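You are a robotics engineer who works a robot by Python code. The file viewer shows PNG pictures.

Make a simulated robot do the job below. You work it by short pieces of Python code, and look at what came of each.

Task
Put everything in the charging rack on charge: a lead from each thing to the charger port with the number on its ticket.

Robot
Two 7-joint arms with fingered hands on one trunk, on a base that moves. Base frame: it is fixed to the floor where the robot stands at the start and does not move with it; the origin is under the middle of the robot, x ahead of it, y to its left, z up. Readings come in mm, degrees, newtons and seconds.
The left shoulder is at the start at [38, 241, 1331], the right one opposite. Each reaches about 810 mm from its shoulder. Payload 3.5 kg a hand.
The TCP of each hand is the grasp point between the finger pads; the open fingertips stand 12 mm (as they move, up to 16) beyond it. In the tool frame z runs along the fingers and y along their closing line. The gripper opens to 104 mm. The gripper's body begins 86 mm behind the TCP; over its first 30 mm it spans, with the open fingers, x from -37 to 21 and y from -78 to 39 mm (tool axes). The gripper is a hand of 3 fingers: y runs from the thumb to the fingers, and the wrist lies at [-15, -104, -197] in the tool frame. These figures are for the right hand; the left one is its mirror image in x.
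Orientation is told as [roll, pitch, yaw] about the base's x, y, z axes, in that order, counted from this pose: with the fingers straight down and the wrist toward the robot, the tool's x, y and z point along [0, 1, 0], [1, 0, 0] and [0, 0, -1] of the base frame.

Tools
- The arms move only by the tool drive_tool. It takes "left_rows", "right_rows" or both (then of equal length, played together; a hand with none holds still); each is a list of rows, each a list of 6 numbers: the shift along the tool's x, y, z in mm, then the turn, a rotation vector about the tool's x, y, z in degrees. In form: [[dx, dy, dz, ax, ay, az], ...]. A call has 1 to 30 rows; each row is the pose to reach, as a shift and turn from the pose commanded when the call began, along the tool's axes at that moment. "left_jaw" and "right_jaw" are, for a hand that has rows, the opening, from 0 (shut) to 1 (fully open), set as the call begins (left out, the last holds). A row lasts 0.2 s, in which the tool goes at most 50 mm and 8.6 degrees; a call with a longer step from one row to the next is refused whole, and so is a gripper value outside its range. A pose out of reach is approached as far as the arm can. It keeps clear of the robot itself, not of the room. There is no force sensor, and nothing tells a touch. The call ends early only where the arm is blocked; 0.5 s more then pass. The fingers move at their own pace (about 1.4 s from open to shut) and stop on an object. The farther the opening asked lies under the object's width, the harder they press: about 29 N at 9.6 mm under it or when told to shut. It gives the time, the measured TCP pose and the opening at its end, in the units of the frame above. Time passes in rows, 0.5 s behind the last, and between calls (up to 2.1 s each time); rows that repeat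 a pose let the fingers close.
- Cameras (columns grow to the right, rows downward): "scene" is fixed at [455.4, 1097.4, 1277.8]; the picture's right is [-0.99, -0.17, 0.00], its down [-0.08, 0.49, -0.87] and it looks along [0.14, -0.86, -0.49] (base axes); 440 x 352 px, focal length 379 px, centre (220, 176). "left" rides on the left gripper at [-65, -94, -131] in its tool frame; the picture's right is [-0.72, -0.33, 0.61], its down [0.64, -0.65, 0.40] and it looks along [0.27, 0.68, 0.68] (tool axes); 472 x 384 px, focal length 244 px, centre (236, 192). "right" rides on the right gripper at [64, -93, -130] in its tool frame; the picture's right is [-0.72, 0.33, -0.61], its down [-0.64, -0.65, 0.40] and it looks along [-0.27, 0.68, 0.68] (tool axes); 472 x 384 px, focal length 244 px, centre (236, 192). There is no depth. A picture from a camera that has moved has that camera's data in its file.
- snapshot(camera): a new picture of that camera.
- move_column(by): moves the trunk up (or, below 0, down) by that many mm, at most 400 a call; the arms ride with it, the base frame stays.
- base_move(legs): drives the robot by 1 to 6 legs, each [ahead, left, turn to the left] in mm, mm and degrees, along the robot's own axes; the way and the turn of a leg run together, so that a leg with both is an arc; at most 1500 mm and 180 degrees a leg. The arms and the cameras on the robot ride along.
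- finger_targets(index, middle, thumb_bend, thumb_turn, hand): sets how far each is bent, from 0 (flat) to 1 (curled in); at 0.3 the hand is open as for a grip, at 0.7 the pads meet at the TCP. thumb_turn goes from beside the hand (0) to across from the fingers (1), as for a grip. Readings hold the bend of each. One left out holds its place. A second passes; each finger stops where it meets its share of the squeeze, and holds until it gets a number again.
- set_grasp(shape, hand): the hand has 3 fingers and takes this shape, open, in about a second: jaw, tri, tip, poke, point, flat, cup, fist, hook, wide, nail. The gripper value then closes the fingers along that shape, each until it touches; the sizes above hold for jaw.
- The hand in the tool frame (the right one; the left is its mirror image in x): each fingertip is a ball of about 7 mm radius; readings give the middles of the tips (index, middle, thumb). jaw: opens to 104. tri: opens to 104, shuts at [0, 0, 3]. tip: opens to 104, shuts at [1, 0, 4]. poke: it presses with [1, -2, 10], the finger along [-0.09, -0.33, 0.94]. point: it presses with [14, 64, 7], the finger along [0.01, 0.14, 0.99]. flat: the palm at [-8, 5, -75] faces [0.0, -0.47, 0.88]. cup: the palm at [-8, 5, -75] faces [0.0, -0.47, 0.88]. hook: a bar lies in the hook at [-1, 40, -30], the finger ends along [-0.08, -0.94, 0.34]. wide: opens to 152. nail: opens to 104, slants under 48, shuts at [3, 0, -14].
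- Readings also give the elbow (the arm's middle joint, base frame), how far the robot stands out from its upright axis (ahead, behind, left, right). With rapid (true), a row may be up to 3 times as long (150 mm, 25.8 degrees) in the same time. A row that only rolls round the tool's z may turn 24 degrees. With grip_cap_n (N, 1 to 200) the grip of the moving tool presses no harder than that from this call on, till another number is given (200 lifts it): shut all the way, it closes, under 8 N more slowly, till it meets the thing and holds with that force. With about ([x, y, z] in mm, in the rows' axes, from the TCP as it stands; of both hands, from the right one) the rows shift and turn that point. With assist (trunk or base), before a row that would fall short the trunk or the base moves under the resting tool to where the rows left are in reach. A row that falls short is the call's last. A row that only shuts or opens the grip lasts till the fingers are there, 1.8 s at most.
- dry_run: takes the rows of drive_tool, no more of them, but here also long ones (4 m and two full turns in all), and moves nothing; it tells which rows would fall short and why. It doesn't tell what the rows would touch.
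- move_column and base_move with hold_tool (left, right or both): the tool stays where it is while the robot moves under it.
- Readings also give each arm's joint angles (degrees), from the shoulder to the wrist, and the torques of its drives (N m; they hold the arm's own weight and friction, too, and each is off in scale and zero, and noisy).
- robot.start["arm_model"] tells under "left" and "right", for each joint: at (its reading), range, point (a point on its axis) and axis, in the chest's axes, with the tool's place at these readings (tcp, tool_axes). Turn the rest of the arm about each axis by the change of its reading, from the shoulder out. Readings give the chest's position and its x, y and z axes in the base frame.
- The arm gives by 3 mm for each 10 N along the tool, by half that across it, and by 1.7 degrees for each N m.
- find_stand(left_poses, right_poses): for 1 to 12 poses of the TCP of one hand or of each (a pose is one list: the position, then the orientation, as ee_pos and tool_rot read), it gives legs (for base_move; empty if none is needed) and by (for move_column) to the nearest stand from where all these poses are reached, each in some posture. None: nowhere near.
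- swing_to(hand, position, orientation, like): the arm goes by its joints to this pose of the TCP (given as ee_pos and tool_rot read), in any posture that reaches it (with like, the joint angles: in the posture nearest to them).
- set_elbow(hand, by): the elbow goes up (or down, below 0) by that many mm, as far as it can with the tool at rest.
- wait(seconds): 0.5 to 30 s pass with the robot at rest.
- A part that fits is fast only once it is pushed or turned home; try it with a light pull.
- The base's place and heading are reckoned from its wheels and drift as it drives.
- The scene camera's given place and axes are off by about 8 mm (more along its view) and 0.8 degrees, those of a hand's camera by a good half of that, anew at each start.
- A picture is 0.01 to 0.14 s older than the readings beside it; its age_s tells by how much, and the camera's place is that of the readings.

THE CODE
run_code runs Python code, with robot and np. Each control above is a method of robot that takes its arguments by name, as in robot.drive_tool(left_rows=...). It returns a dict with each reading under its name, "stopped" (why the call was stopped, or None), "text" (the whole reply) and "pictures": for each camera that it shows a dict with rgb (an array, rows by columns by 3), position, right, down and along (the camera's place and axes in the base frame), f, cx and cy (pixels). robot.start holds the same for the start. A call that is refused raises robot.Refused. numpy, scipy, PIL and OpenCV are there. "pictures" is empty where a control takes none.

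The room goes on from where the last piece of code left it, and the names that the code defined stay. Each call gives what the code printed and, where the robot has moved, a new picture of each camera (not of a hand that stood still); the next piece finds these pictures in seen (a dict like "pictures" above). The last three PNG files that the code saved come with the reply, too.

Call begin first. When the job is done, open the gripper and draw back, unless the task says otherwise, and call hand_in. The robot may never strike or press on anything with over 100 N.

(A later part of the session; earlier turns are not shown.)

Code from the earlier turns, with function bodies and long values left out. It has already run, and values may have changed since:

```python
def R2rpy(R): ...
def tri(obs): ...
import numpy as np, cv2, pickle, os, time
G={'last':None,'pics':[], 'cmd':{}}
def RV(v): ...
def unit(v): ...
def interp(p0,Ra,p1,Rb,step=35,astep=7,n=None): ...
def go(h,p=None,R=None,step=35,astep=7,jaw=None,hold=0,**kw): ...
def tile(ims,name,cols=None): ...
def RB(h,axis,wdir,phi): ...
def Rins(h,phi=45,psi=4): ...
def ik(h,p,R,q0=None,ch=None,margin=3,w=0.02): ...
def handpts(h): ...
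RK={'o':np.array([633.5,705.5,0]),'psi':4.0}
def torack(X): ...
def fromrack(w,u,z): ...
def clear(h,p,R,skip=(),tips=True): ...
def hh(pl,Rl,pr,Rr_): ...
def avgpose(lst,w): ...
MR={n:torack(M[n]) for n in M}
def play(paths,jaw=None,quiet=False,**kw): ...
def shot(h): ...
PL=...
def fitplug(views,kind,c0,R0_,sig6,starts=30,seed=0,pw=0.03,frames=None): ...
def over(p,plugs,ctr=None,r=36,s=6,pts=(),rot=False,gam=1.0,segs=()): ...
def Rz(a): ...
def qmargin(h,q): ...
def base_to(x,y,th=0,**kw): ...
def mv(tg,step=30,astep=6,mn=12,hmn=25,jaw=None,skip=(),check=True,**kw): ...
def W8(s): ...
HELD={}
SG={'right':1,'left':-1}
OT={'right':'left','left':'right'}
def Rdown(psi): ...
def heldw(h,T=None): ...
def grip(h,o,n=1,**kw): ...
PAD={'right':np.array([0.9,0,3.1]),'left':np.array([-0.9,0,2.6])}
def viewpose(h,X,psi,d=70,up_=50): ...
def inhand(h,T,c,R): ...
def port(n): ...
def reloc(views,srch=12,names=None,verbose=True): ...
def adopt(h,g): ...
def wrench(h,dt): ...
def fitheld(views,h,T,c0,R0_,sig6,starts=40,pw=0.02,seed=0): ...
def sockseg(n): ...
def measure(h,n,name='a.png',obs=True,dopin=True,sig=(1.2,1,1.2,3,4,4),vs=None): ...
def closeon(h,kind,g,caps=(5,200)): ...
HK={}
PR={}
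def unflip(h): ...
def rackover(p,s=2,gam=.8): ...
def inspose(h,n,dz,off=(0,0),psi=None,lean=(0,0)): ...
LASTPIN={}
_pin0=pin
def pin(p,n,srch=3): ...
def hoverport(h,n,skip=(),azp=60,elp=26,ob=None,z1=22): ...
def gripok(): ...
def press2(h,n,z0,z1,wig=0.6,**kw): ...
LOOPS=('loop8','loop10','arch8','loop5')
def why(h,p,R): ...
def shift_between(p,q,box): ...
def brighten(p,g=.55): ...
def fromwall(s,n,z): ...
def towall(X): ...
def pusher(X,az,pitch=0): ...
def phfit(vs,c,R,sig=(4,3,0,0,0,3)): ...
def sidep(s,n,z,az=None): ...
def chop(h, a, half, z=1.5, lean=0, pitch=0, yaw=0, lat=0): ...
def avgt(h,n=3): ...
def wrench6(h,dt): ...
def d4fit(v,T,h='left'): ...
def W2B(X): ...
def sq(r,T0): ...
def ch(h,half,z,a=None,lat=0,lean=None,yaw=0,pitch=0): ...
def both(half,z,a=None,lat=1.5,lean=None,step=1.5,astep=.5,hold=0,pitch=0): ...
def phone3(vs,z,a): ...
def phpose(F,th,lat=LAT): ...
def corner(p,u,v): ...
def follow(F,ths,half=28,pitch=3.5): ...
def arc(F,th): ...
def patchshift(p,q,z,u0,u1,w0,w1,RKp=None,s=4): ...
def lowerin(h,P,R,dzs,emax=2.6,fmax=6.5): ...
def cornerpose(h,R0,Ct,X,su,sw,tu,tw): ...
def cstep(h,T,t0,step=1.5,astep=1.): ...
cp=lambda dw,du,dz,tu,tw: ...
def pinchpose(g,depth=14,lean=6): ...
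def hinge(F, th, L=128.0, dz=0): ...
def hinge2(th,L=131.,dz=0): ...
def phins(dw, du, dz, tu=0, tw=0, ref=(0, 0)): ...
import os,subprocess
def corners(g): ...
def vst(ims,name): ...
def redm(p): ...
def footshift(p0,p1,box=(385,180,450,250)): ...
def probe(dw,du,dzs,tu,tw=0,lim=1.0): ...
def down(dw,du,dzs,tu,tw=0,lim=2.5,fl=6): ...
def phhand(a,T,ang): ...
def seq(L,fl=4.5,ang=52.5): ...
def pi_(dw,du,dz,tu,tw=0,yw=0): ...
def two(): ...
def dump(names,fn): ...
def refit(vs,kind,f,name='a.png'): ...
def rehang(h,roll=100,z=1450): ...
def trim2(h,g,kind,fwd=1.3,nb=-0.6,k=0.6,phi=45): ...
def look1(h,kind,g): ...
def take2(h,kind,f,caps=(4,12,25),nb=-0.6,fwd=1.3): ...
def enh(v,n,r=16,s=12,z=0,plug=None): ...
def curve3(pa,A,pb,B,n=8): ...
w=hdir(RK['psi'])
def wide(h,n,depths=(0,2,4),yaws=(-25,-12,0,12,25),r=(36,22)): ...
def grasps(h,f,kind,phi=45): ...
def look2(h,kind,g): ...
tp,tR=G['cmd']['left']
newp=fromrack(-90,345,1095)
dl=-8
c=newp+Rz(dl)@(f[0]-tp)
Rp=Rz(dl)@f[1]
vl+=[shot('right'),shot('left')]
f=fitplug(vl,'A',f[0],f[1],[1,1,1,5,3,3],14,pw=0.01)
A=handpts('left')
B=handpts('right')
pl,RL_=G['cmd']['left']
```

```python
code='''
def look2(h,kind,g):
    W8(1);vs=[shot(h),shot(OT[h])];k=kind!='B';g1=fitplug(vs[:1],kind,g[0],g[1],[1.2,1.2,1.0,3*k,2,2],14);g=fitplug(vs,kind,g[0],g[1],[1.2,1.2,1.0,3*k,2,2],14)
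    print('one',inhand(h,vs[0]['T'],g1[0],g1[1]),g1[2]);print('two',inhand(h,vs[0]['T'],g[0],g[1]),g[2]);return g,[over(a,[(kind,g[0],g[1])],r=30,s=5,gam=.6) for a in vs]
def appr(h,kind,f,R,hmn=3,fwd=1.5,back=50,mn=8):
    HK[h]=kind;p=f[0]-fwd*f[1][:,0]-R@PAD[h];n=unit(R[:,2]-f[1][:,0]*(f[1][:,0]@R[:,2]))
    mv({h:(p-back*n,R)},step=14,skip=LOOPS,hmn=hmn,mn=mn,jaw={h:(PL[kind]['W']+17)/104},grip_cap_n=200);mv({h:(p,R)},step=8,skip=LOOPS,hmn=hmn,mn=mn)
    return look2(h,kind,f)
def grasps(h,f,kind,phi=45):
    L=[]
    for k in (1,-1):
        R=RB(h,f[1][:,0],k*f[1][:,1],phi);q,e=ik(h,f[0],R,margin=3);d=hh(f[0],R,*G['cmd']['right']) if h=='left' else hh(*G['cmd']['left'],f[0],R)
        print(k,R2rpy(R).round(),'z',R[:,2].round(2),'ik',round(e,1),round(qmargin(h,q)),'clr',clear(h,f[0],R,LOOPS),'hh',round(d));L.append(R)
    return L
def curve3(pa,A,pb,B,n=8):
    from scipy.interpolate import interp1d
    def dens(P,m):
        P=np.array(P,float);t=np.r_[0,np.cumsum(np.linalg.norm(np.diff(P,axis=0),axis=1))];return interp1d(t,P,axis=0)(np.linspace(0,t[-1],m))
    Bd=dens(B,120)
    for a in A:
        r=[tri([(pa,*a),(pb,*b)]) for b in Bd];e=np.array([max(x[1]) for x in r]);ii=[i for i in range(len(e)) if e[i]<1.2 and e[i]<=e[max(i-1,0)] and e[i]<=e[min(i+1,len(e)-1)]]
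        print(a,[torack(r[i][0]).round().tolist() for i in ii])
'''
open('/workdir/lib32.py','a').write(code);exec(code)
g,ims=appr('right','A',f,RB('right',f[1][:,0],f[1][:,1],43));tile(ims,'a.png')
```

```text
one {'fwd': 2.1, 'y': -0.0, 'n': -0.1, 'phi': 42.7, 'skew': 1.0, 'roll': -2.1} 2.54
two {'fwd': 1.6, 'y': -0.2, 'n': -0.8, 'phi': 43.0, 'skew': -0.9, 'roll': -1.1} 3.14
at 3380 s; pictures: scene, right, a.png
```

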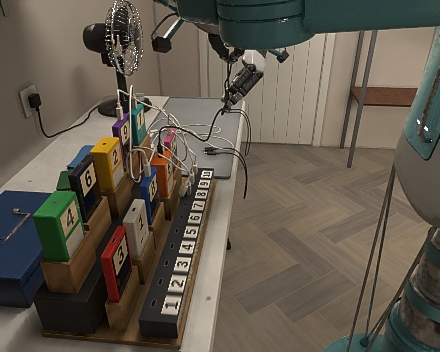

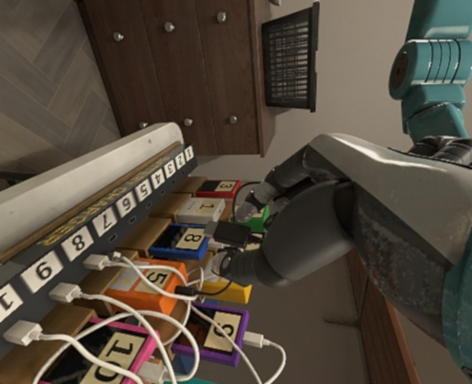

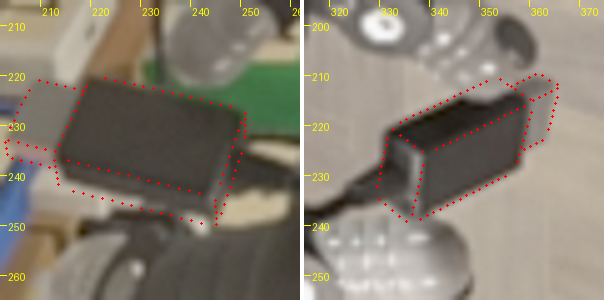

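```python
h='right';o='left';n='p5'
trim2(h,g,'A',1.5,-0.2,k=.3,phi=43);I=closeon(h,'A',g,(4,12,25));gripok()
grip(o,0.35,grip_cap_n=200);p,R=G['cmd'][o];Rl=Rins('left',45,RK['psi']-20)
mv({o:[(p+[0,0,25]-30*R[:,2]*[1,1,0],R),(fromrack(-90,180,1130),Rins('left',45,RK['psi']-45)),(fromrack(-70,40,1030),Rl)]},step=14,skip=LOOPS,hmn=3);grip(o,0.06)
ps=inspose(h,n,4);mv({h:(fromrack(-80,230,960),ps[1])},step=12,skip=LOOPS)
base_to(105,570,hold_tool='both');vs=[shot('left'),shot('right')];reloc(vs,12);gripok()
tile([rackover(v) for v in vs],'a.png',2)
```

```text
right {'fwd': 1.8, 'y': 0.7, 'n': -1.4, 'phi': 44.5, 'skew': -1.3, 'roll': 0.1} 2.67
8.3 [[0.3, 14.1, 4.2], [-8.7, -2.3, -59.2], [-0.1, -10.7, 3.1]]
right [0.3, 14.1, 4.2] [-0.1, -10.7, 3.1]
reloc n 13 shift [-1.29  0.44 -0.04  0.82] err med/max 0.98 1.37
reloc n 13 shift [ 0.  0. -0. -0.] err med/max 0.99 1.38
right [0.3, 14.1, 4.2] [-0.1, -10.7, 3.1]
at 3398 s; pictures: scene, right, left, a.png
```

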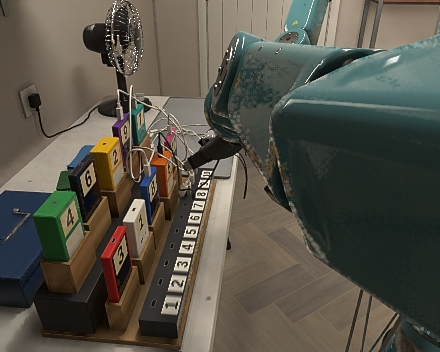

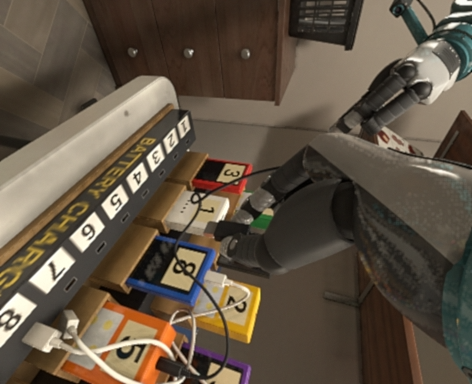

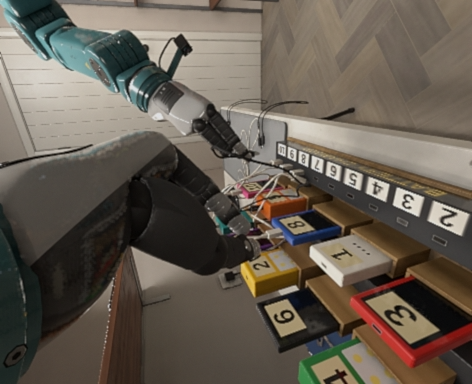

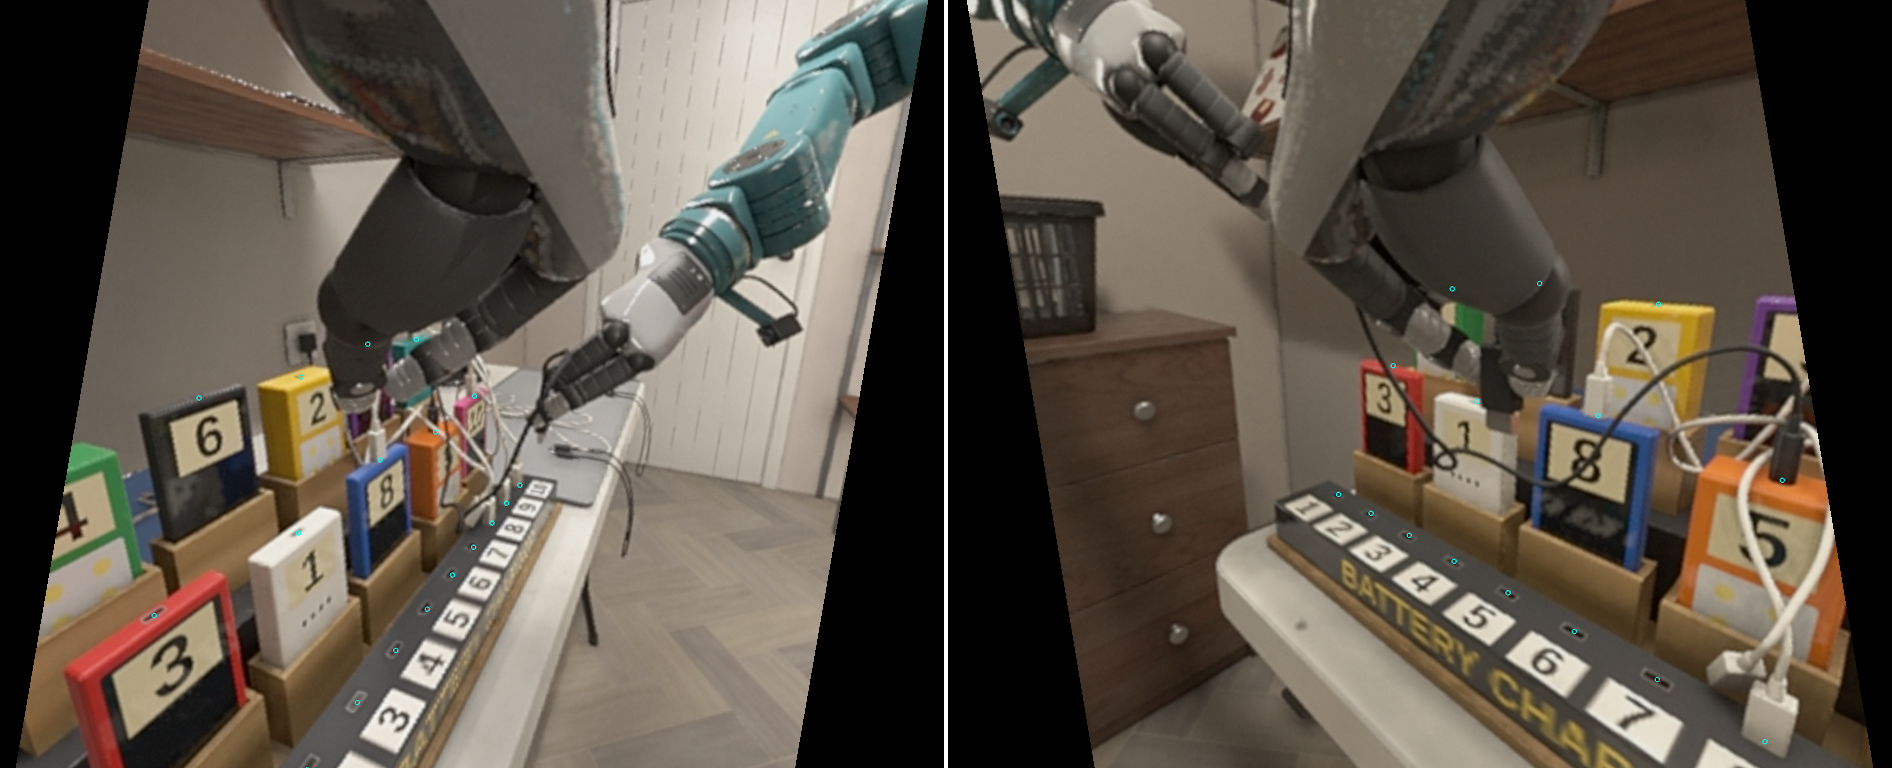

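```python
LASTPIN.clear();g=hoverport(h,n,skip=LOOPS,azp=65,elp=24);gripok()
```

```text
obs [603.85 703.88 925.28] el,az,D,clr,hh,los,phi,dps [27, 66, 320, 27, 67, 11, 30, 15]
p5 tip(w,u,z) [ 2.04  0.14 10.38] pred [ 0.5  0.  10.3] lean(w,u) 1.8 0.1 yaw 0.2 sc 2.1 pins [[0.3, -0.2, 0.3], [-1.5, -1.0, 0.0]]
{'fwd': 1.7, 'y': 0.6, 'n': -0.6, 'phi': 46.4, 'skew': -1.4, 'roll': -0.3}
right [0.3, 14.1, 4.2] [-0.1, -10.7, 3.1]
at 3403 s; pictures: scene, right, left, a.png
```

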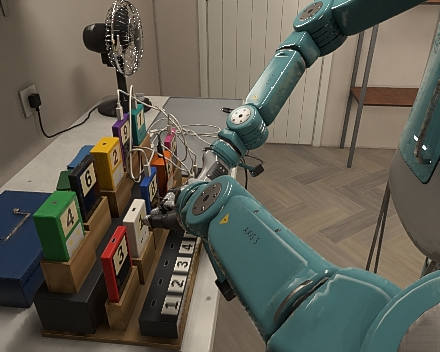

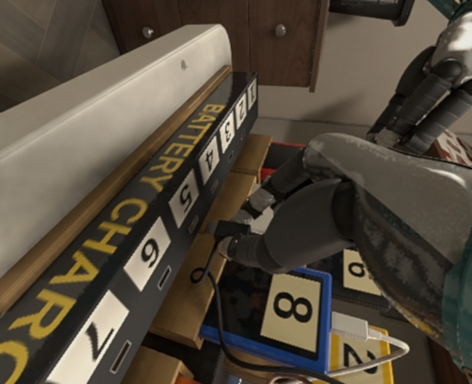

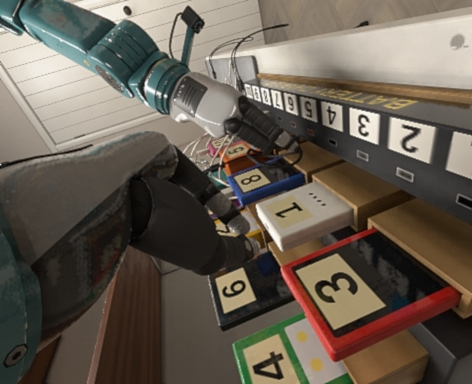

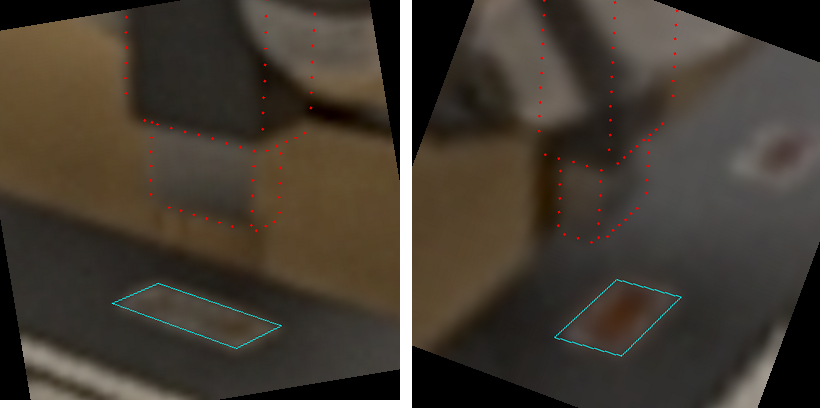

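```python
def near(h,n,g,dz=4.5,k=1.):
    adopt(h,avgpose([(g[0],g[1]),heldw(h)[1:]],[k,1-k+1e-6]));mv({h:inspose(h,n,dz)},step=2,check=False)
    g,vs=measure(h,n,sig=(.7,.7,.7,1.5,1.5,1.5));print(inhand(h,vs[0]['T'],g[0],g[1]));gripok();return g
g=near(h,n,g,6)
```

```text
p5 tip(w,u,z) [ 0.88 -0.2   5.68] pred [ 0.2 -0.2  5.8] lean(w,u) 0.7 -0.0 yaw -0.2 sc 2.12 pins [[0.5, -0.4, 0.2], [-1.6, -1.2, 0.2]]
{'fwd': 1.7, 'y': 0.6, 'n': -0.3, 'phi': 46.8, 'skew': -1.4, 'roll': -0.0}
right [0.3, 14.1, 4.2] [-0.1, -10.7, 3.1]
at 3404 s; pictures: scene, right, a.png
```

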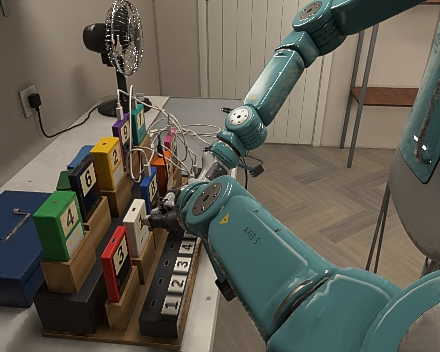

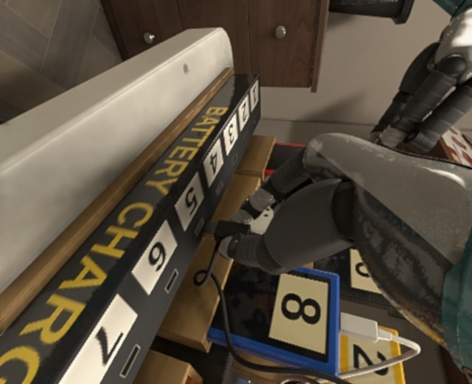

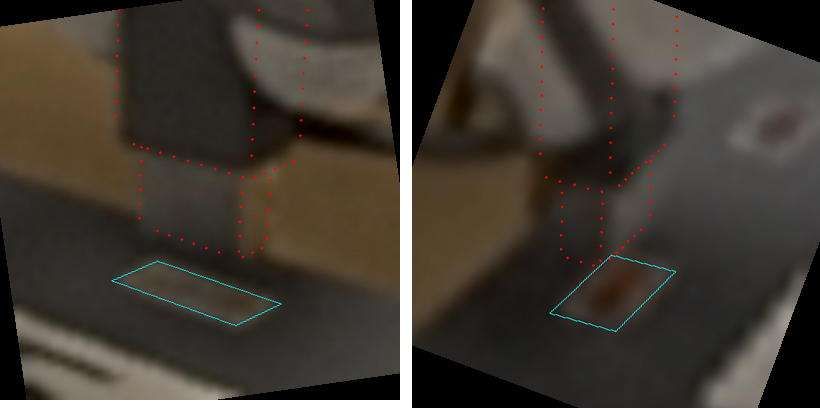

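```python
adopt(h,g);press2(h,n,1.5,-3.5,kl=0.3,kw=0.0,ku=0.15)
def pk(h,n,z=10):
    vs=[shot(q) for q in (h,OT[h])]
    for v in vs: v['position']=v['position']+LASTPIN.get((v['cam'],n),0)
    return vs
def lean2(h,n,depth,sig=(1.5,.8,.8,2,3,3)):
    k=HELD[h][0];vs=pk(h,n);T=vs[0]['T'];T=(T[0]+LASTPIN.get((h,n),0),T[1]);Lc=PL[k]['L']/2+PL[k]['tl']
    g=fitheld(vs,h,T,port(n)+[0,0,Lc-depth],Rdown(RK['psi']),sig);tip=g[0]+g[1][:,0]*Lc;a=(Rz(-RK['psi'])@g[1])[:,0]
    print('tip',(torack(tip)-MR[n]).round(1),'ctr',(torack(g[0])-MR[n]).round(1),'lean(w,u) %.1f %.1f'%(np.degrees(a[0]),-np.degrees(a[1])),g[2],G['last'][h+'_fingertips'][0::2])
    tile([over(v,[(k,g[0],g[1])],port(n)+[0,0,12],r=r,s=s,rot=True,gam=.5,segs=sockseg(n)) for v,r,s in zip(vs,(30,21),(8,11))],'a.png');return g
g=lean2(h,n,3)
```

```text
dz -3.5 err [-0.1 -0.1  2.1] F [-1. -1.  5.]
tip [ 1.4  1.2 -1.5] ctr [ 0.9  0.4 19.9] lean(w,u) 1.3 2.2 1.92 [[0.3, 14.1, 4.2], [-2.7, -10.2, 2.8]]
at 3407 s; pictures: scene, right, a.png
```

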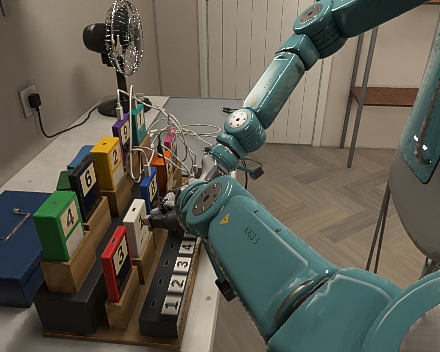

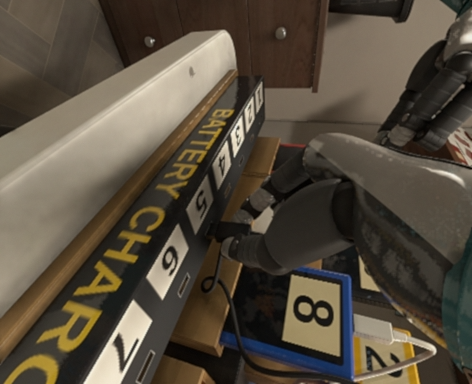

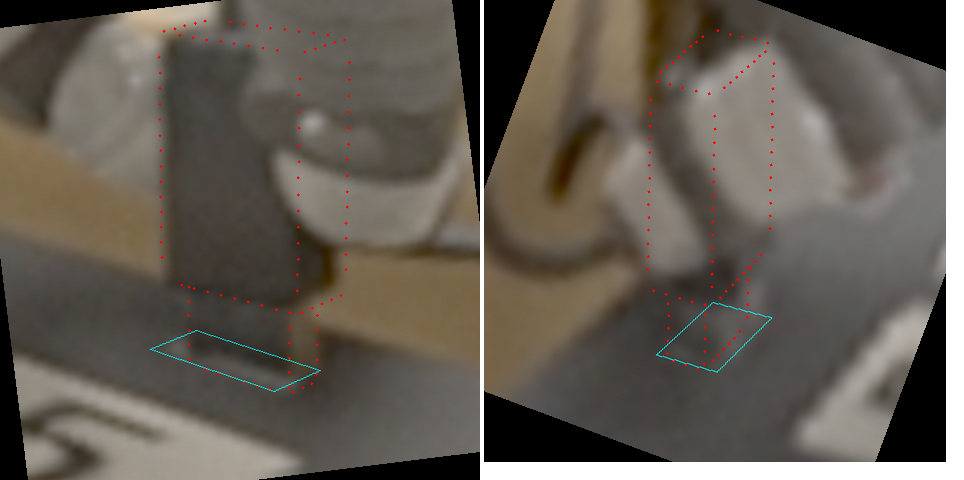

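```python
go(h,*inspose(h,n,2.5),step=1.5);W8(.5)
g,vs=measure(h,n,sig=(.7,.7,.7,2,2,2),vs=pk(h,n),dopin=False);print(G['last'][h+'_fingertips'])
```

```text
p5 tip(w,u,z) [0.62 0.49 2.48] pred [0.  0.  2.5] lean(w,u) 0.4 0.6 yaw -0.8 sc 2.11 pins [[0.0], [0.0]]
[[0.3, 14.1, 4.2], [-8.7, -2.3, -59.2], [-0.6, -9.9, 2.8]]
at 3409 s; pictures: scene, right, a.png
```

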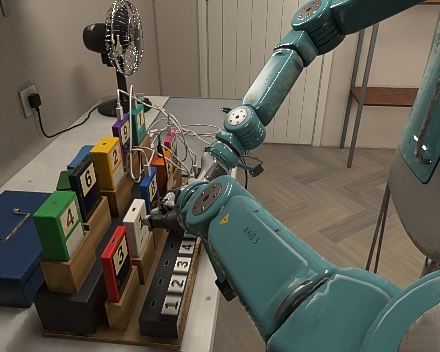

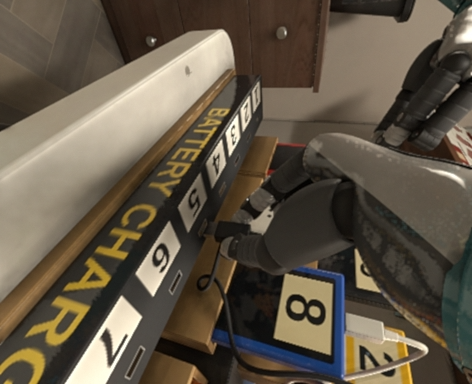

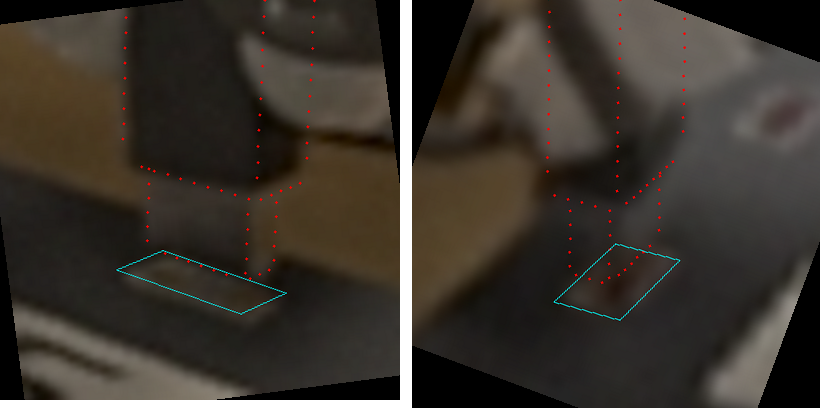

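```python
adopt(h,g);press2(h,n,1.5,-4.5,kl=0.3,kw=0.0,ku=0.0,off=np.array([-0.5,-0.2]));g=lean2(h,n,3.5)
```

```text
dz -4.5 err [1.2 0.3 1.3] F [1. 1. 3.]
tip [-0.3  1.5 -1.6] ctr [ 0.3  0.1 19.7] lean(w,u) -1.7 3.9 1.83 [[0.3, 14.1, 4.2], [-1.7, -10.2, 3.0]]
at 3413 s; pictures: scene, right, a.png
```

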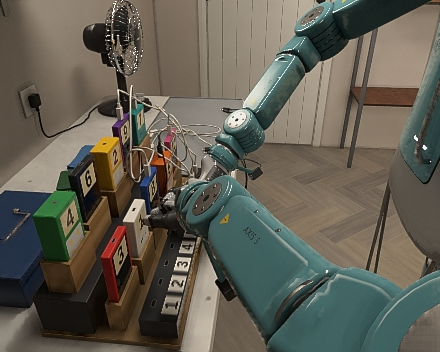

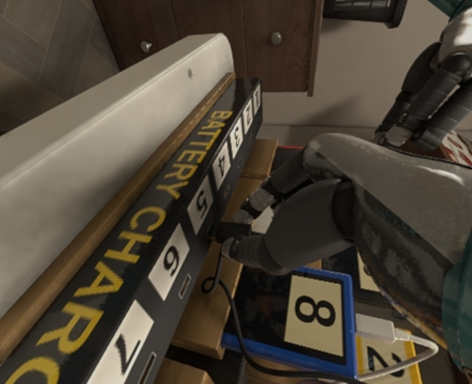

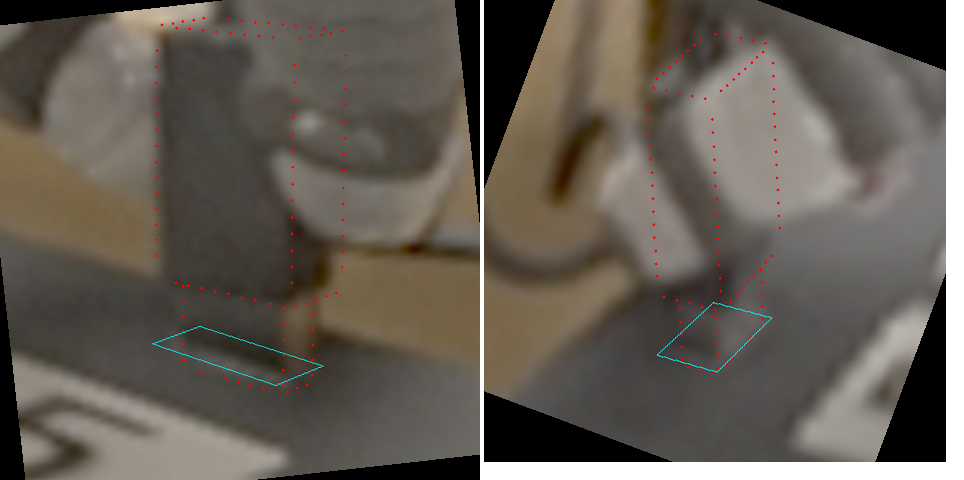

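```python
press2(h,n,-4.5,-8.5,kl=0.7,kw=0.0,ku=0.3,off=np.array([-0.3,0.]));g=lean2(h,n,4.5)
```

```text
dz -8.5 err [1.5 0.3 4.8] F [2. 3. 7.]
tip [ 0.6  2.6 -2.1] ctr [ 1.   1.2 19.2] lean(w,u) -0.9 3.7 1.67 [[0.3, 14.1, 4.2], [-2.8, -9.6, 3.3]]
at 3415 s; pictures: scene, right, a.png
```

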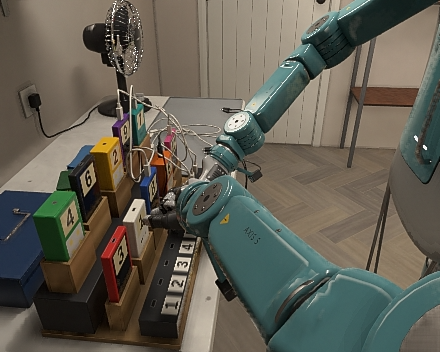

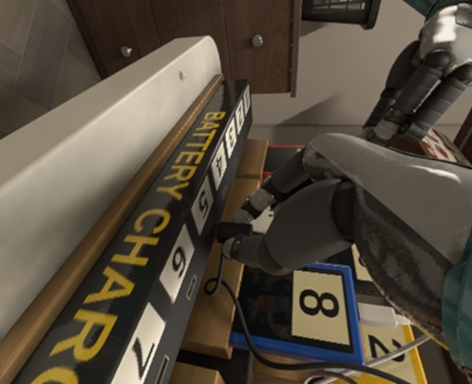

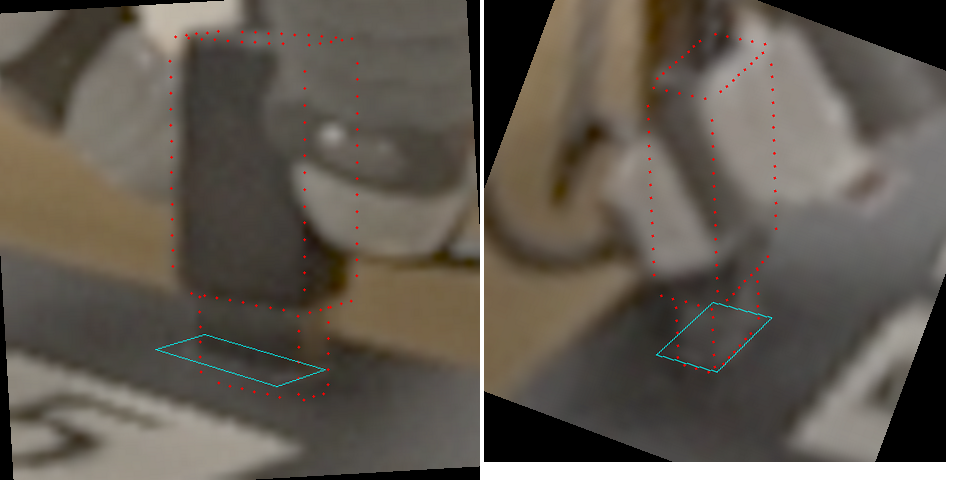

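```python
print(subprocess.run("grep -h -A16 '^def pin' /workdir/lib1[0-9].py /workdir/lib2[0-7].py | tail -22| cut -c1-250",shell=True,capture_output=True,text=True).stdout)
vs=[shot(q) for q in (h,o)]
for v in vs:
    for m in ('p3','p4','p6','p7'):
        q=_pin0(v,m,4);print(v['cam'],m,q.get('pinshift',np.zeros(1)).round(1))
tile([over(v,[],port(n)+[0,0,6],r=r,s=s,rot=True,gam=.45,segs=sum([sockseg(m) for m in ('p4','p5','p6')],[])) for v,r,s in zip(vs,(70,45),(6,9))],'a.png')
```

```text
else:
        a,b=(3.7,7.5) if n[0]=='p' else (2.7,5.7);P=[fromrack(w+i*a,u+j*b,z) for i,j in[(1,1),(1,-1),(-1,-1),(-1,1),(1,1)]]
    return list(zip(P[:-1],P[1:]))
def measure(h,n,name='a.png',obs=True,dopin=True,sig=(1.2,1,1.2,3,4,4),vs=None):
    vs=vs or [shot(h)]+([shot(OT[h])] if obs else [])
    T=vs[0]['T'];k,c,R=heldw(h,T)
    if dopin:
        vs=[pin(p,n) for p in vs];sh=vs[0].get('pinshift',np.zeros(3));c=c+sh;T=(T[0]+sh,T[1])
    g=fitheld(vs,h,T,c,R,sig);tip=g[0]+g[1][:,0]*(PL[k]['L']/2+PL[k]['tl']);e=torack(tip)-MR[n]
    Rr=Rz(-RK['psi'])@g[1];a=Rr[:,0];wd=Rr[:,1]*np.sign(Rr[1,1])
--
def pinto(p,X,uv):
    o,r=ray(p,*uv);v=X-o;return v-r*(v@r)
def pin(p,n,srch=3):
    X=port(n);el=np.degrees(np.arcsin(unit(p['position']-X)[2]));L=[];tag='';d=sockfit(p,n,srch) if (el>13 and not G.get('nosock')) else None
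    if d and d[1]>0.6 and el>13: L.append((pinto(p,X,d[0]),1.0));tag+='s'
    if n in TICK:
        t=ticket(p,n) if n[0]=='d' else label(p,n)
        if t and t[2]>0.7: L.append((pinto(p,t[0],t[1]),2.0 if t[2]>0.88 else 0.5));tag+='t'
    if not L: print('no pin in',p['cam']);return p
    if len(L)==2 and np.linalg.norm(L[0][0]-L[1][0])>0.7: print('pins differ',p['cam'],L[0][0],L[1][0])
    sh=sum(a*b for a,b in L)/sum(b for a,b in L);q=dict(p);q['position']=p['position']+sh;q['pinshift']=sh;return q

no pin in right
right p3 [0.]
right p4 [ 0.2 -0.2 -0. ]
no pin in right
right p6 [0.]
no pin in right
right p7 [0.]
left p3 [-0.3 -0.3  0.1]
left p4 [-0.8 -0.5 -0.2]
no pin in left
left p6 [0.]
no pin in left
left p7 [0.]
at 3415 s; pictures: a.png
```

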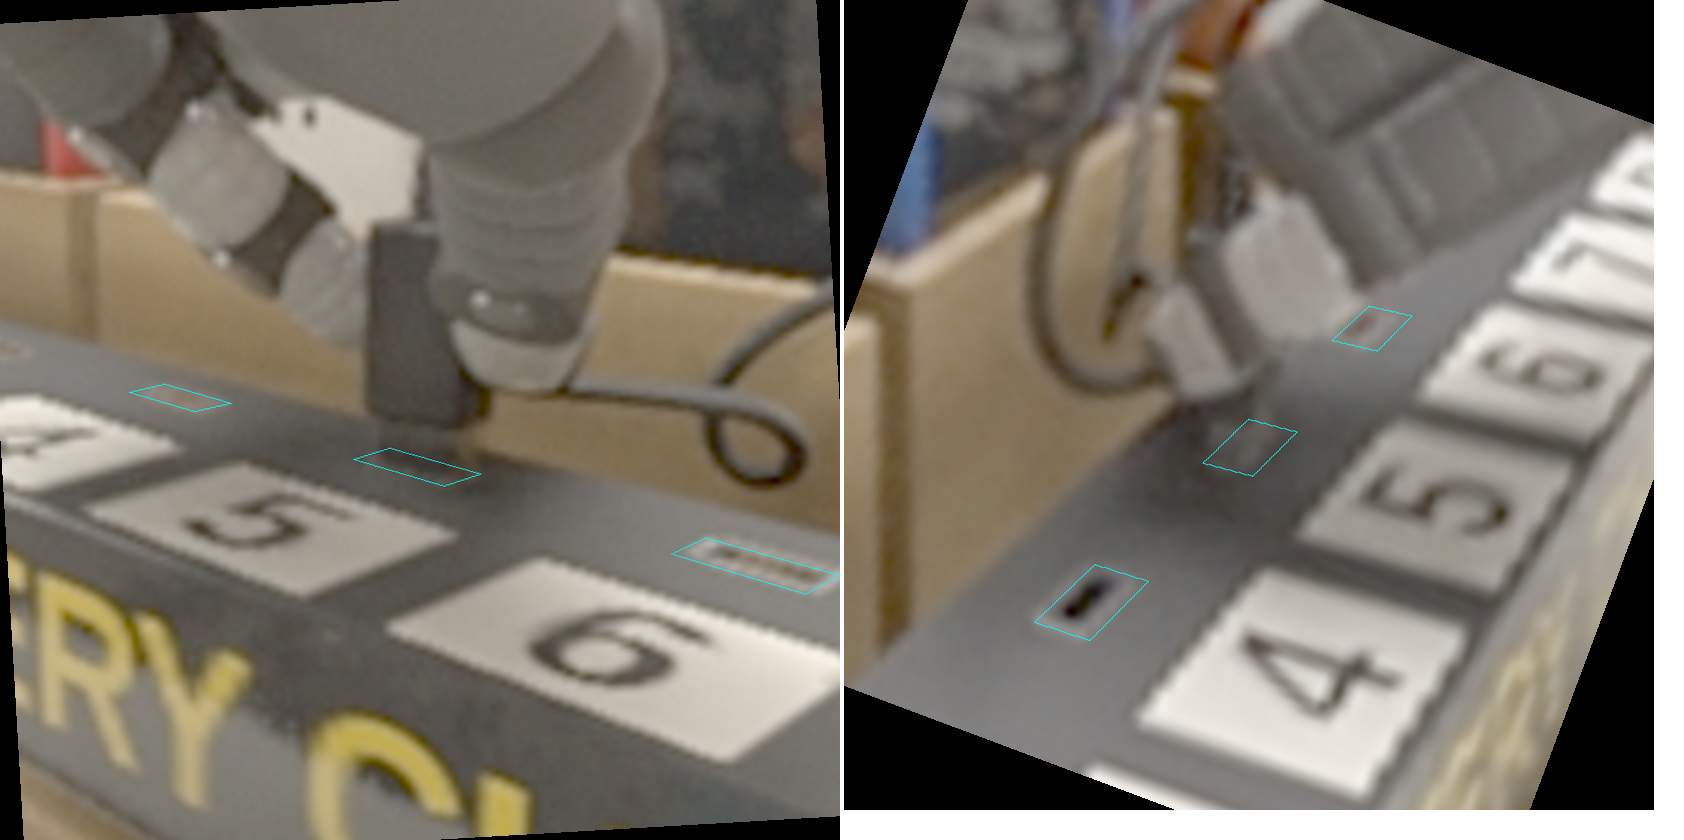

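```python
LASTPIN.clear();LASTPIN[('left',n)]=np.array([-1.,-.7,-.1])
press2(h,n,-3,-8,kl=0.45,kw=0.0,ku=0.12,off=np.array([0.2,-0.9]),wig=1.0)
def pv(h,n,r=(45,30),s=(8,12),ms=None):
    vs=pk(h,n);ms=ms or [n];print(G['last'][h+'_fingertips'][0::2])
    tile([over(v,[],port(n)+[0,0,10],r=r_,s=s_,rot=True,gam=.45,segs=sum([sockseg(m) for m in ms],[])) for v,r_,s_ in zip(vs,r,s)],'a.png');return vs
vs=pv(h,n,ms=['p4','p5','p6'])
```

```text
dz -8 err [ 2.  -0.1  2.3] F [4. 3. 5.]
[[0.3, 14.1, 4.2], [-3.9, -9.9, 2.2]]
at 3419 s; pictures: scene, a.png
```

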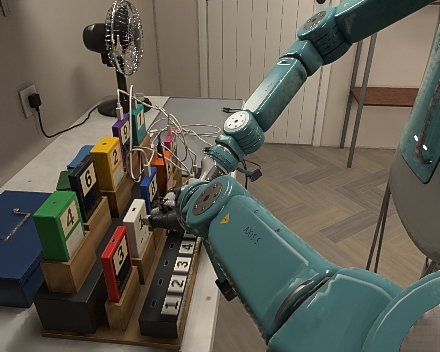

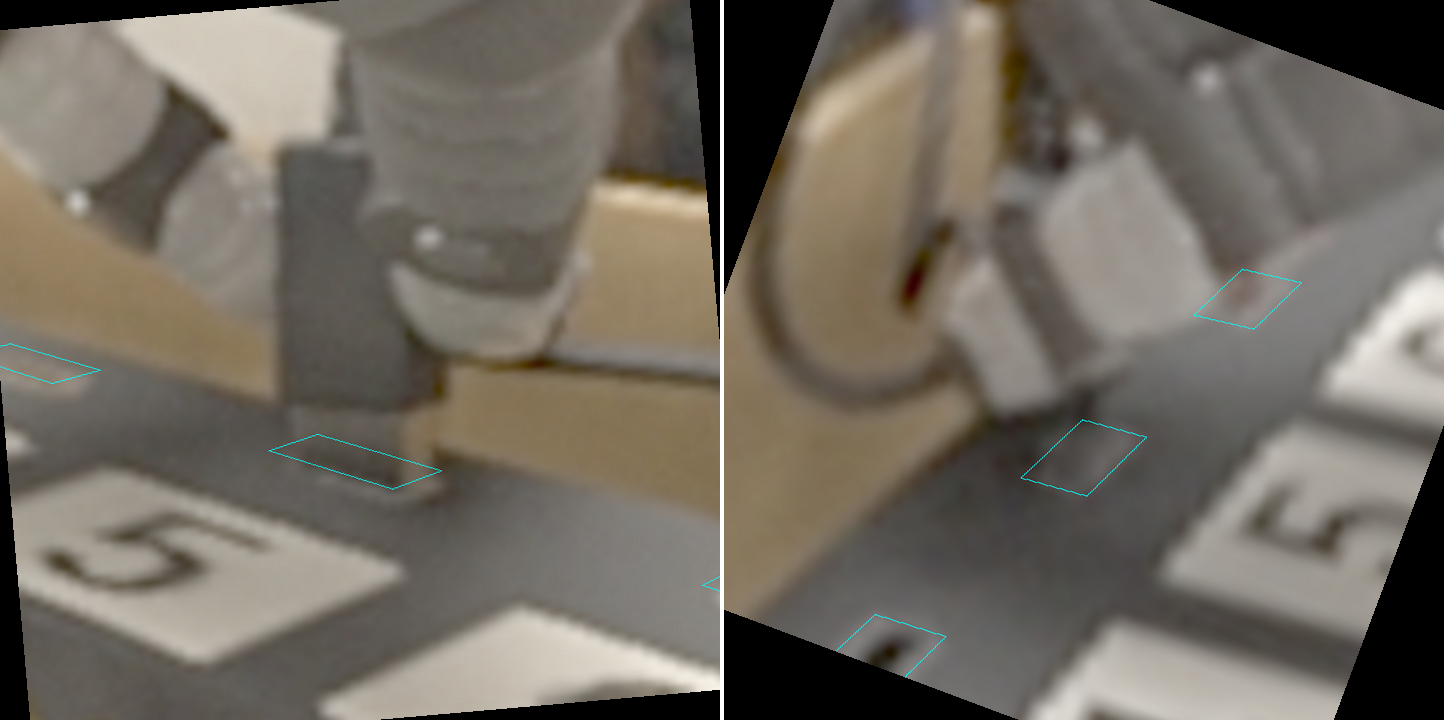

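```python
go(h,*inspose(h,n,9),step=1.5);W8(.5);G['contact'][h]=False
vs=[pin(shot(q),n) for q in (h,o)];T=vs[0]['T'];sh=vs[0].get('pinshift',np.zeros(3));T=(T[0]+sh,T[1]);k,c,R=heldw(h,T)
for rl in (-12,-8,-4,0,4,8,12):
    g=fitheld(vs,h,T,c,R@RV([rl,0,0]),(1,1,1,0.3,3,3),10);Rr=Rz(-RK['psi'])@g[1];a=Rr[:,0];wd=Rr[:,1]*np.sign(Rr[1,1])
    print(rl,(torack(g[0]+21.35*g[1][:,0])-MR[n]).round(1),'lean %.1f %.1f yaw %.1f'%(np.degrees(a[0]),-np.degrees(a[1]),np.degrees(-wd[0])),g[2])
    if rl==0:g0=g
print(G['last'][h+'_fingertips'])
tile([over(vs[0],[('A',g0[0],g0[1])],port(n)+[0,0,16],r=32,s=12,rot=True,gam=.45,segs=sockseg(n)),over(vs[0],[],port(n)+[0,0,16],r=32,s=12,rot=True,gam=.45)],'a.png')
```

```text
-12 [ 0.7  1.6 10.4] lean 1.8 3.1 yaw 11.9 2.06
-8 [ 1.1  1.  10.4] lean 2.2 2.4 yaw 8.0 2.03
-4 [ 1.1  1.  10.4] lean 2.0 2.8 yaw 4.0 2.05
0 [ 1.1  1.3 10.5] lean 1.2 4.3 yaw 0.0 1.99
4 [ 1.4  1.3 10.5] lean 2.3 4.3 yaw -4.0 1.87
8 [ 0.9  0.9 10.4] lean 1.6 3.9 yaw -8.0 1.74
12 [ 2.8 -1.4 10. ] lean 3.9 -0.3 yaw -11.8 1.69
[[0.3, 14.1, 4.2], [-8.7, -2.3, -59.2], [-1.9, -10.7, 3.4]]
at 3422 s; pictures: scene, right, a.png
```

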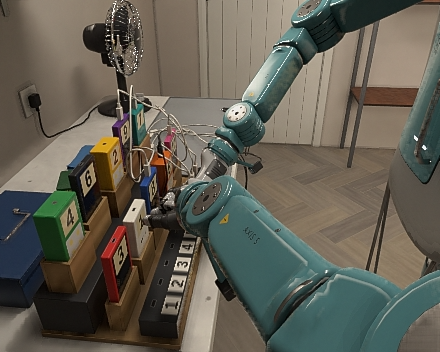

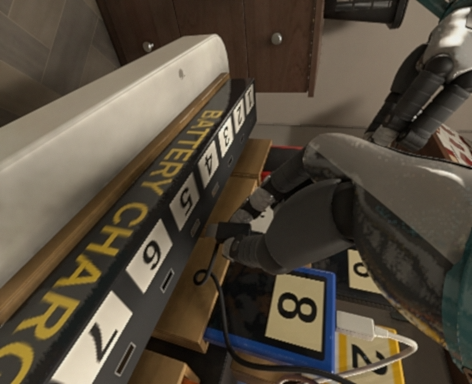

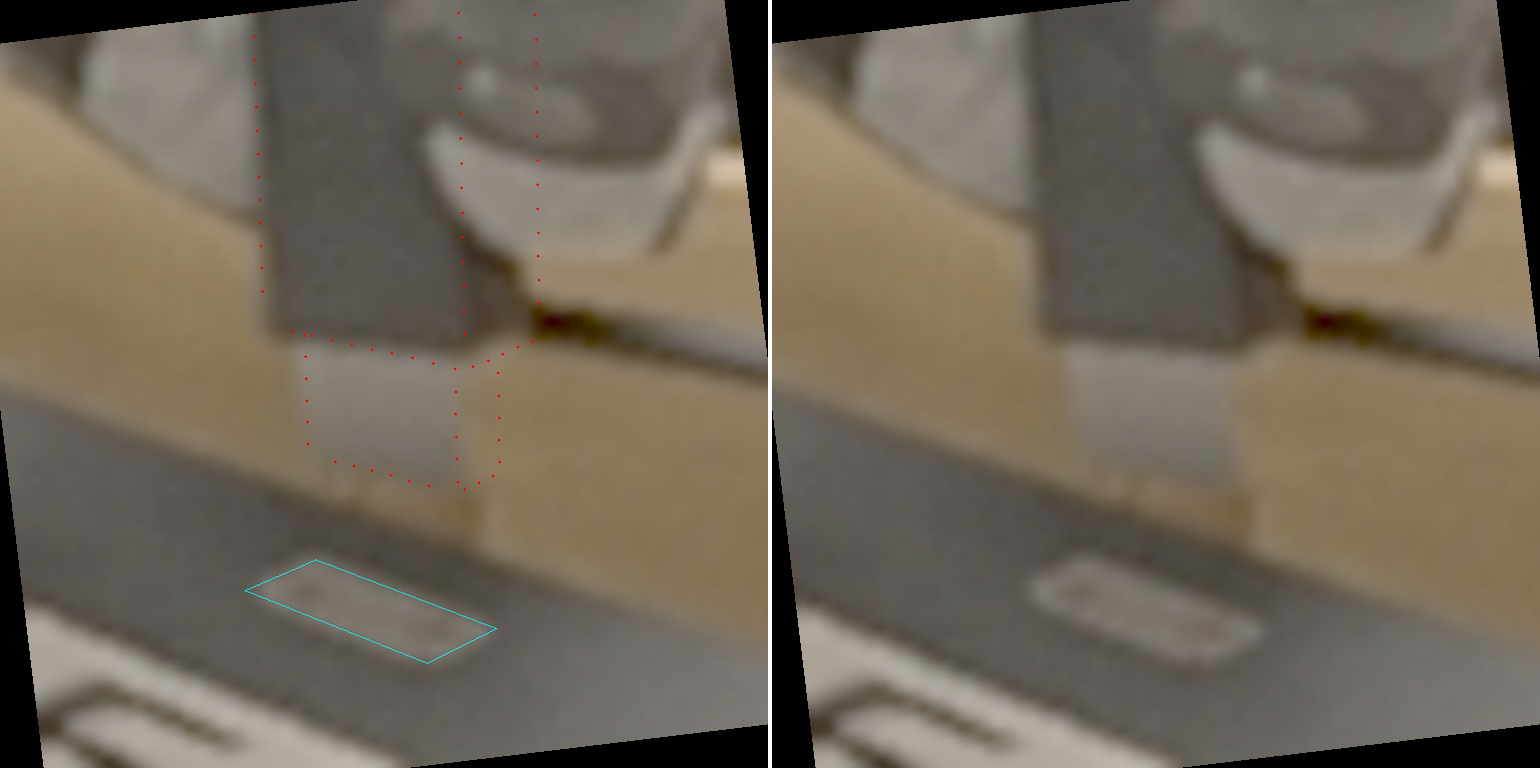

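```python
code='''
def yawscan(h,n,rls=(-12,-8,-4,0,4,8,12),name='a.png',two=True,dz=14):
    vs=[pin(shot(q),n) for q in (h,OT[h])];T=vs[0]['T'];sh=vs[0].get('pinshift',np.zeros(3));T=(T[0]+sh,T[1]);k,c,R=heldw(h,T);Lc=PL[k]['L']/2+PL[k]['tl'];gs=[]
    for rl in rls:
        g=fitheld(vs,h,T,c,R@RV([rl,0,0]),(.9,.8,.9,0.3,2.5,2.5),10);Rr=Rz(-RK['psi'])@g[1];a=Rr[:,0];wd=Rr[:,1]*np.sign(Rr[1,1]);gs.append(g)
        print(rl,(torack(g[0]+Lc*g[1][:,0])-MR[n]).round(1),'lean %.1f %.1f yaw %.1f'%(np.degrees(a[0]),-np.degrees(a[1]),np.degrees(-wd[0])),g[2])
    s=np.array([g[2] for g in gs]);wt=np.exp((s-s.max())/0.04);g=avgpose([(g[0],g[1]) for g in gs],wt/wt.sum());Rr=Rz(-RK['psi'])@g[1];wd=Rr[:,1]*np.sign(Rr[1,1])
    print('=> tip',(torack(g[0]+Lc*g[1][:,0])-MR[n]).round(1),'yaw %.1f'%np.degrees(-wd[0]),G['last'][h+'_fingertips'][0::2],[v.get('pinshift',np.zeros(1)).round(1).tolist() for v in vs])
    X=(port(n)+g[0])/2
    tile([over(vs[0],[(k,g[0],g[1])],X,r=27,s=11,rot=True,gam=.5,segs=sockseg(n)),over(vs[0],[],X,r=27,s=11,rot=True,gam=.5),over(vs[1],[(k,g[0],g[1])],X,r=18,s=16,rot=True,gam=.5,segs=sockseg(n))],name);return g
def ppose3(h,n,dz,ku=0.3,kw=0.,kl=0.7,ky=0.5,sat=10,off=(0,0),wv=(0,0),yw=0,d0=1.):
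    ov=min(max(-dz-d0,0),sat);lu=-SG[h]*kl*ov;k=HELD[h][0];Lc=PL[k]['L']/2+PL[k]['tl']
    return inspose(h,n,dz,np.array([kw*ov,SG[h]*ku*ov+Lc*np.sin(np.radians(lu))])+off+np.array(wv),lean=(0,lu),psi=RK['psi']+yw-SG[h]*ky*ov)
def press3(h,n,z0,z1,wig=0.6,ywig=2.5,**kw):
    G['contact'][h]=True;path=[];k=0;dz=z0
    if z0>0:
        r=go(h,*inspose(h,n,1.5,kw.get('off',(0,0))),step=1.5);PR['t0']=np.array(r[h+'_joint torques']);dz=1.5
    else: path=interp(*G['cmd'][h],*ppose3(h,n,z0,**kw),0.7,1)
    while dz>z1+1e-6:
        dz=max(dz-0.4,z1);k+=1;w=float(dz<-0.4)
        path.append(ppose3(h,n,dz,wv=w*wig*np.array([np.cos(k*np.pi/3),np.sin(k*np.pi/3)]),yw=w*ywig*np.sin(k*np.pi/4),**kw))
    path+=[ppose3(h,n,z1,**kw)]
    r=play({h:path});print('dz',z1,'err',(G['meas'][h][0]-G['cmd'][h][0]).round(1),'F',wrench(h,np.array(r[h+'_joint torques'])-PR['t0']).round(0),r[h+'_fingertips'][0::2])
def pk(h,n,z=10):
    vs=[shot(q) for q in (h,OT[h])]
    for v in vs: v['position']=v['position']+LASTPIN.get((v['cam'],n),0)
    return vs
def pv(h,n,r=(40,27),s=(8,12),ms=None):
    vs=pk(h,n);ms=ms or [n]
    tile([over(v,[],port(n)+[0,0,10],r=r_,s=s_,rot=True,gam=.5,segs=sum([sockseg(m) for m in ms],[])) for v,r_,s_ in zip(vs,r,s)],'a.png');return vs
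'''
open('/workdir/lib32.py','a').write(code);exec(code)
g=fitheld(vs,h,T,c,R@RV([-10,0,0]),(1,1,1,0.3,3,3),20);adopt(h,g);mv({h:inspose(h,n,7)},step=2,astep=3,check=False);W8(.5)
g=yawscan(h,n)
```

```text
-12 [-0.9  0.8  6.5] lean -1.2 1.5 yaw 11.9 2.16
-8 [-0.9  0.7  6.4] lean -1.3 1.3 yaw 8.0 2.23
-4 [-0.8  0.8  6.4] lean -1.3 1.7 yaw 4.1 2.22
0 [-1.3  1.2  6.5] lean -1.9 2.3 yaw 0.1 2.21
4 [-1.5  1.2  6.5] lean -2.2 2.8 yaw -3.9 2.23
8 [-1.3  1.   6.5] lean -2.0 2.6 yaw -7.8 2.16
12 [-1.6  1.2  6.6] lean -2.7 3.2 yaw -11.7 2.1
=> tip [-1.1  1.   6.4] yaw 2.0 [[0.3, 14.1, 4.2], [-1.9, -10.7, 3.4]] [[0.1, -0.1, 0.1], [-1.5, -1.2, 0.3]]
at 3424 s; pictures: scene, right, a.png
```

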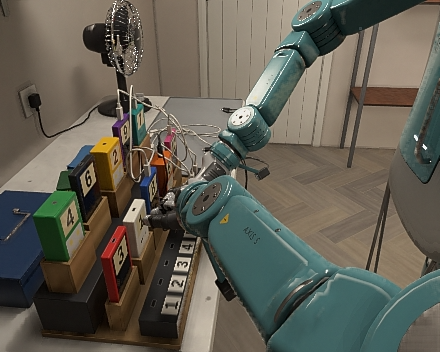

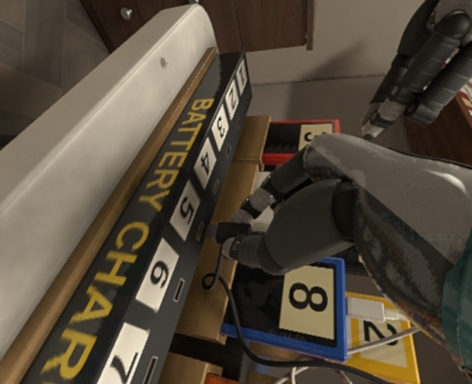

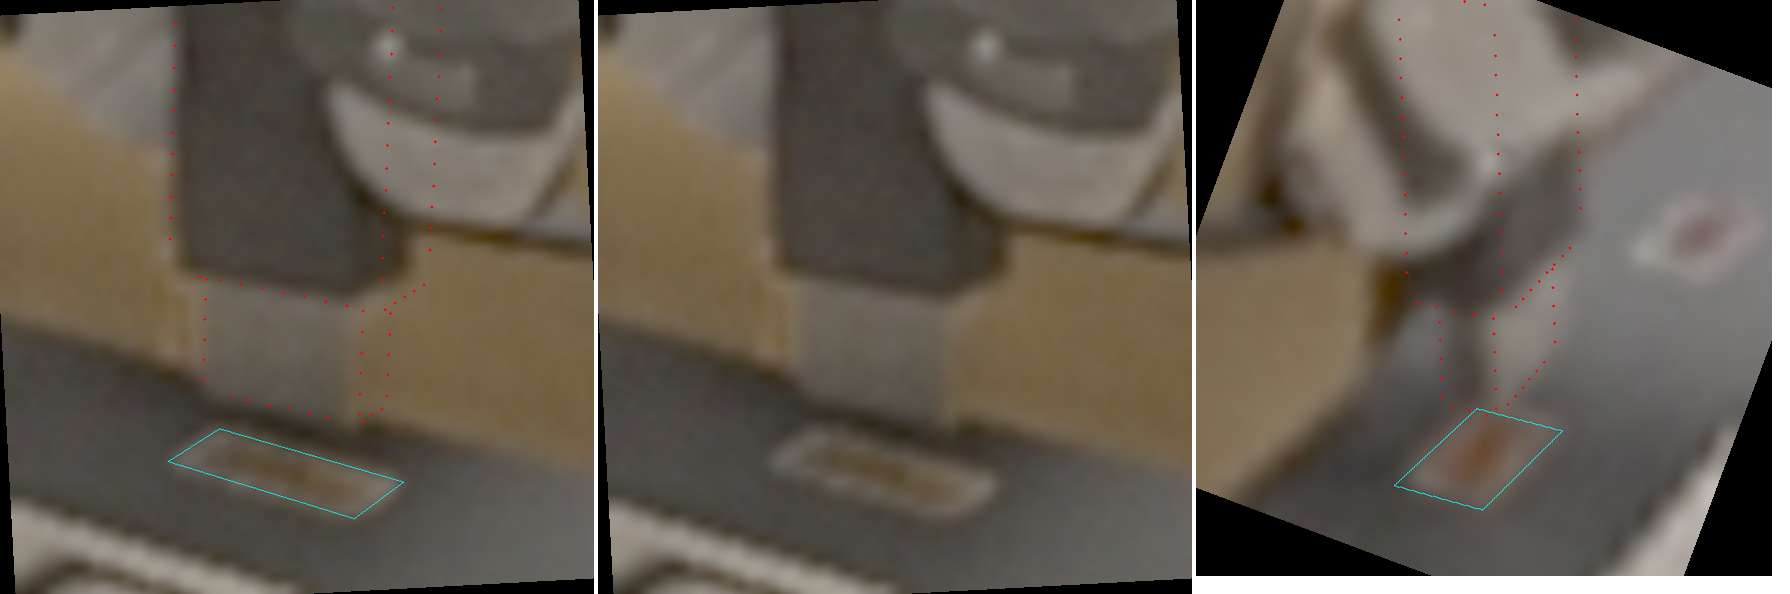

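```python
g=(g[0]-0.3*w,g[1]@RV([2.5,0,0]));adopt(h,g);press3(h,n,1.5,-5,ywig=4,ku=0.15,kl=0.4,ky=0.3);vs=pv(h,n,ms=['p4','p5','p6'])
```

```text
dz -5 err [ 0.4 -0.3  2. ] F [-1. -0.  4.] [[0.3, 14.1, 4.2], [-4.4, -11.0, 2.1]]
at 3429 s; pictures: scene, right, a.png
```

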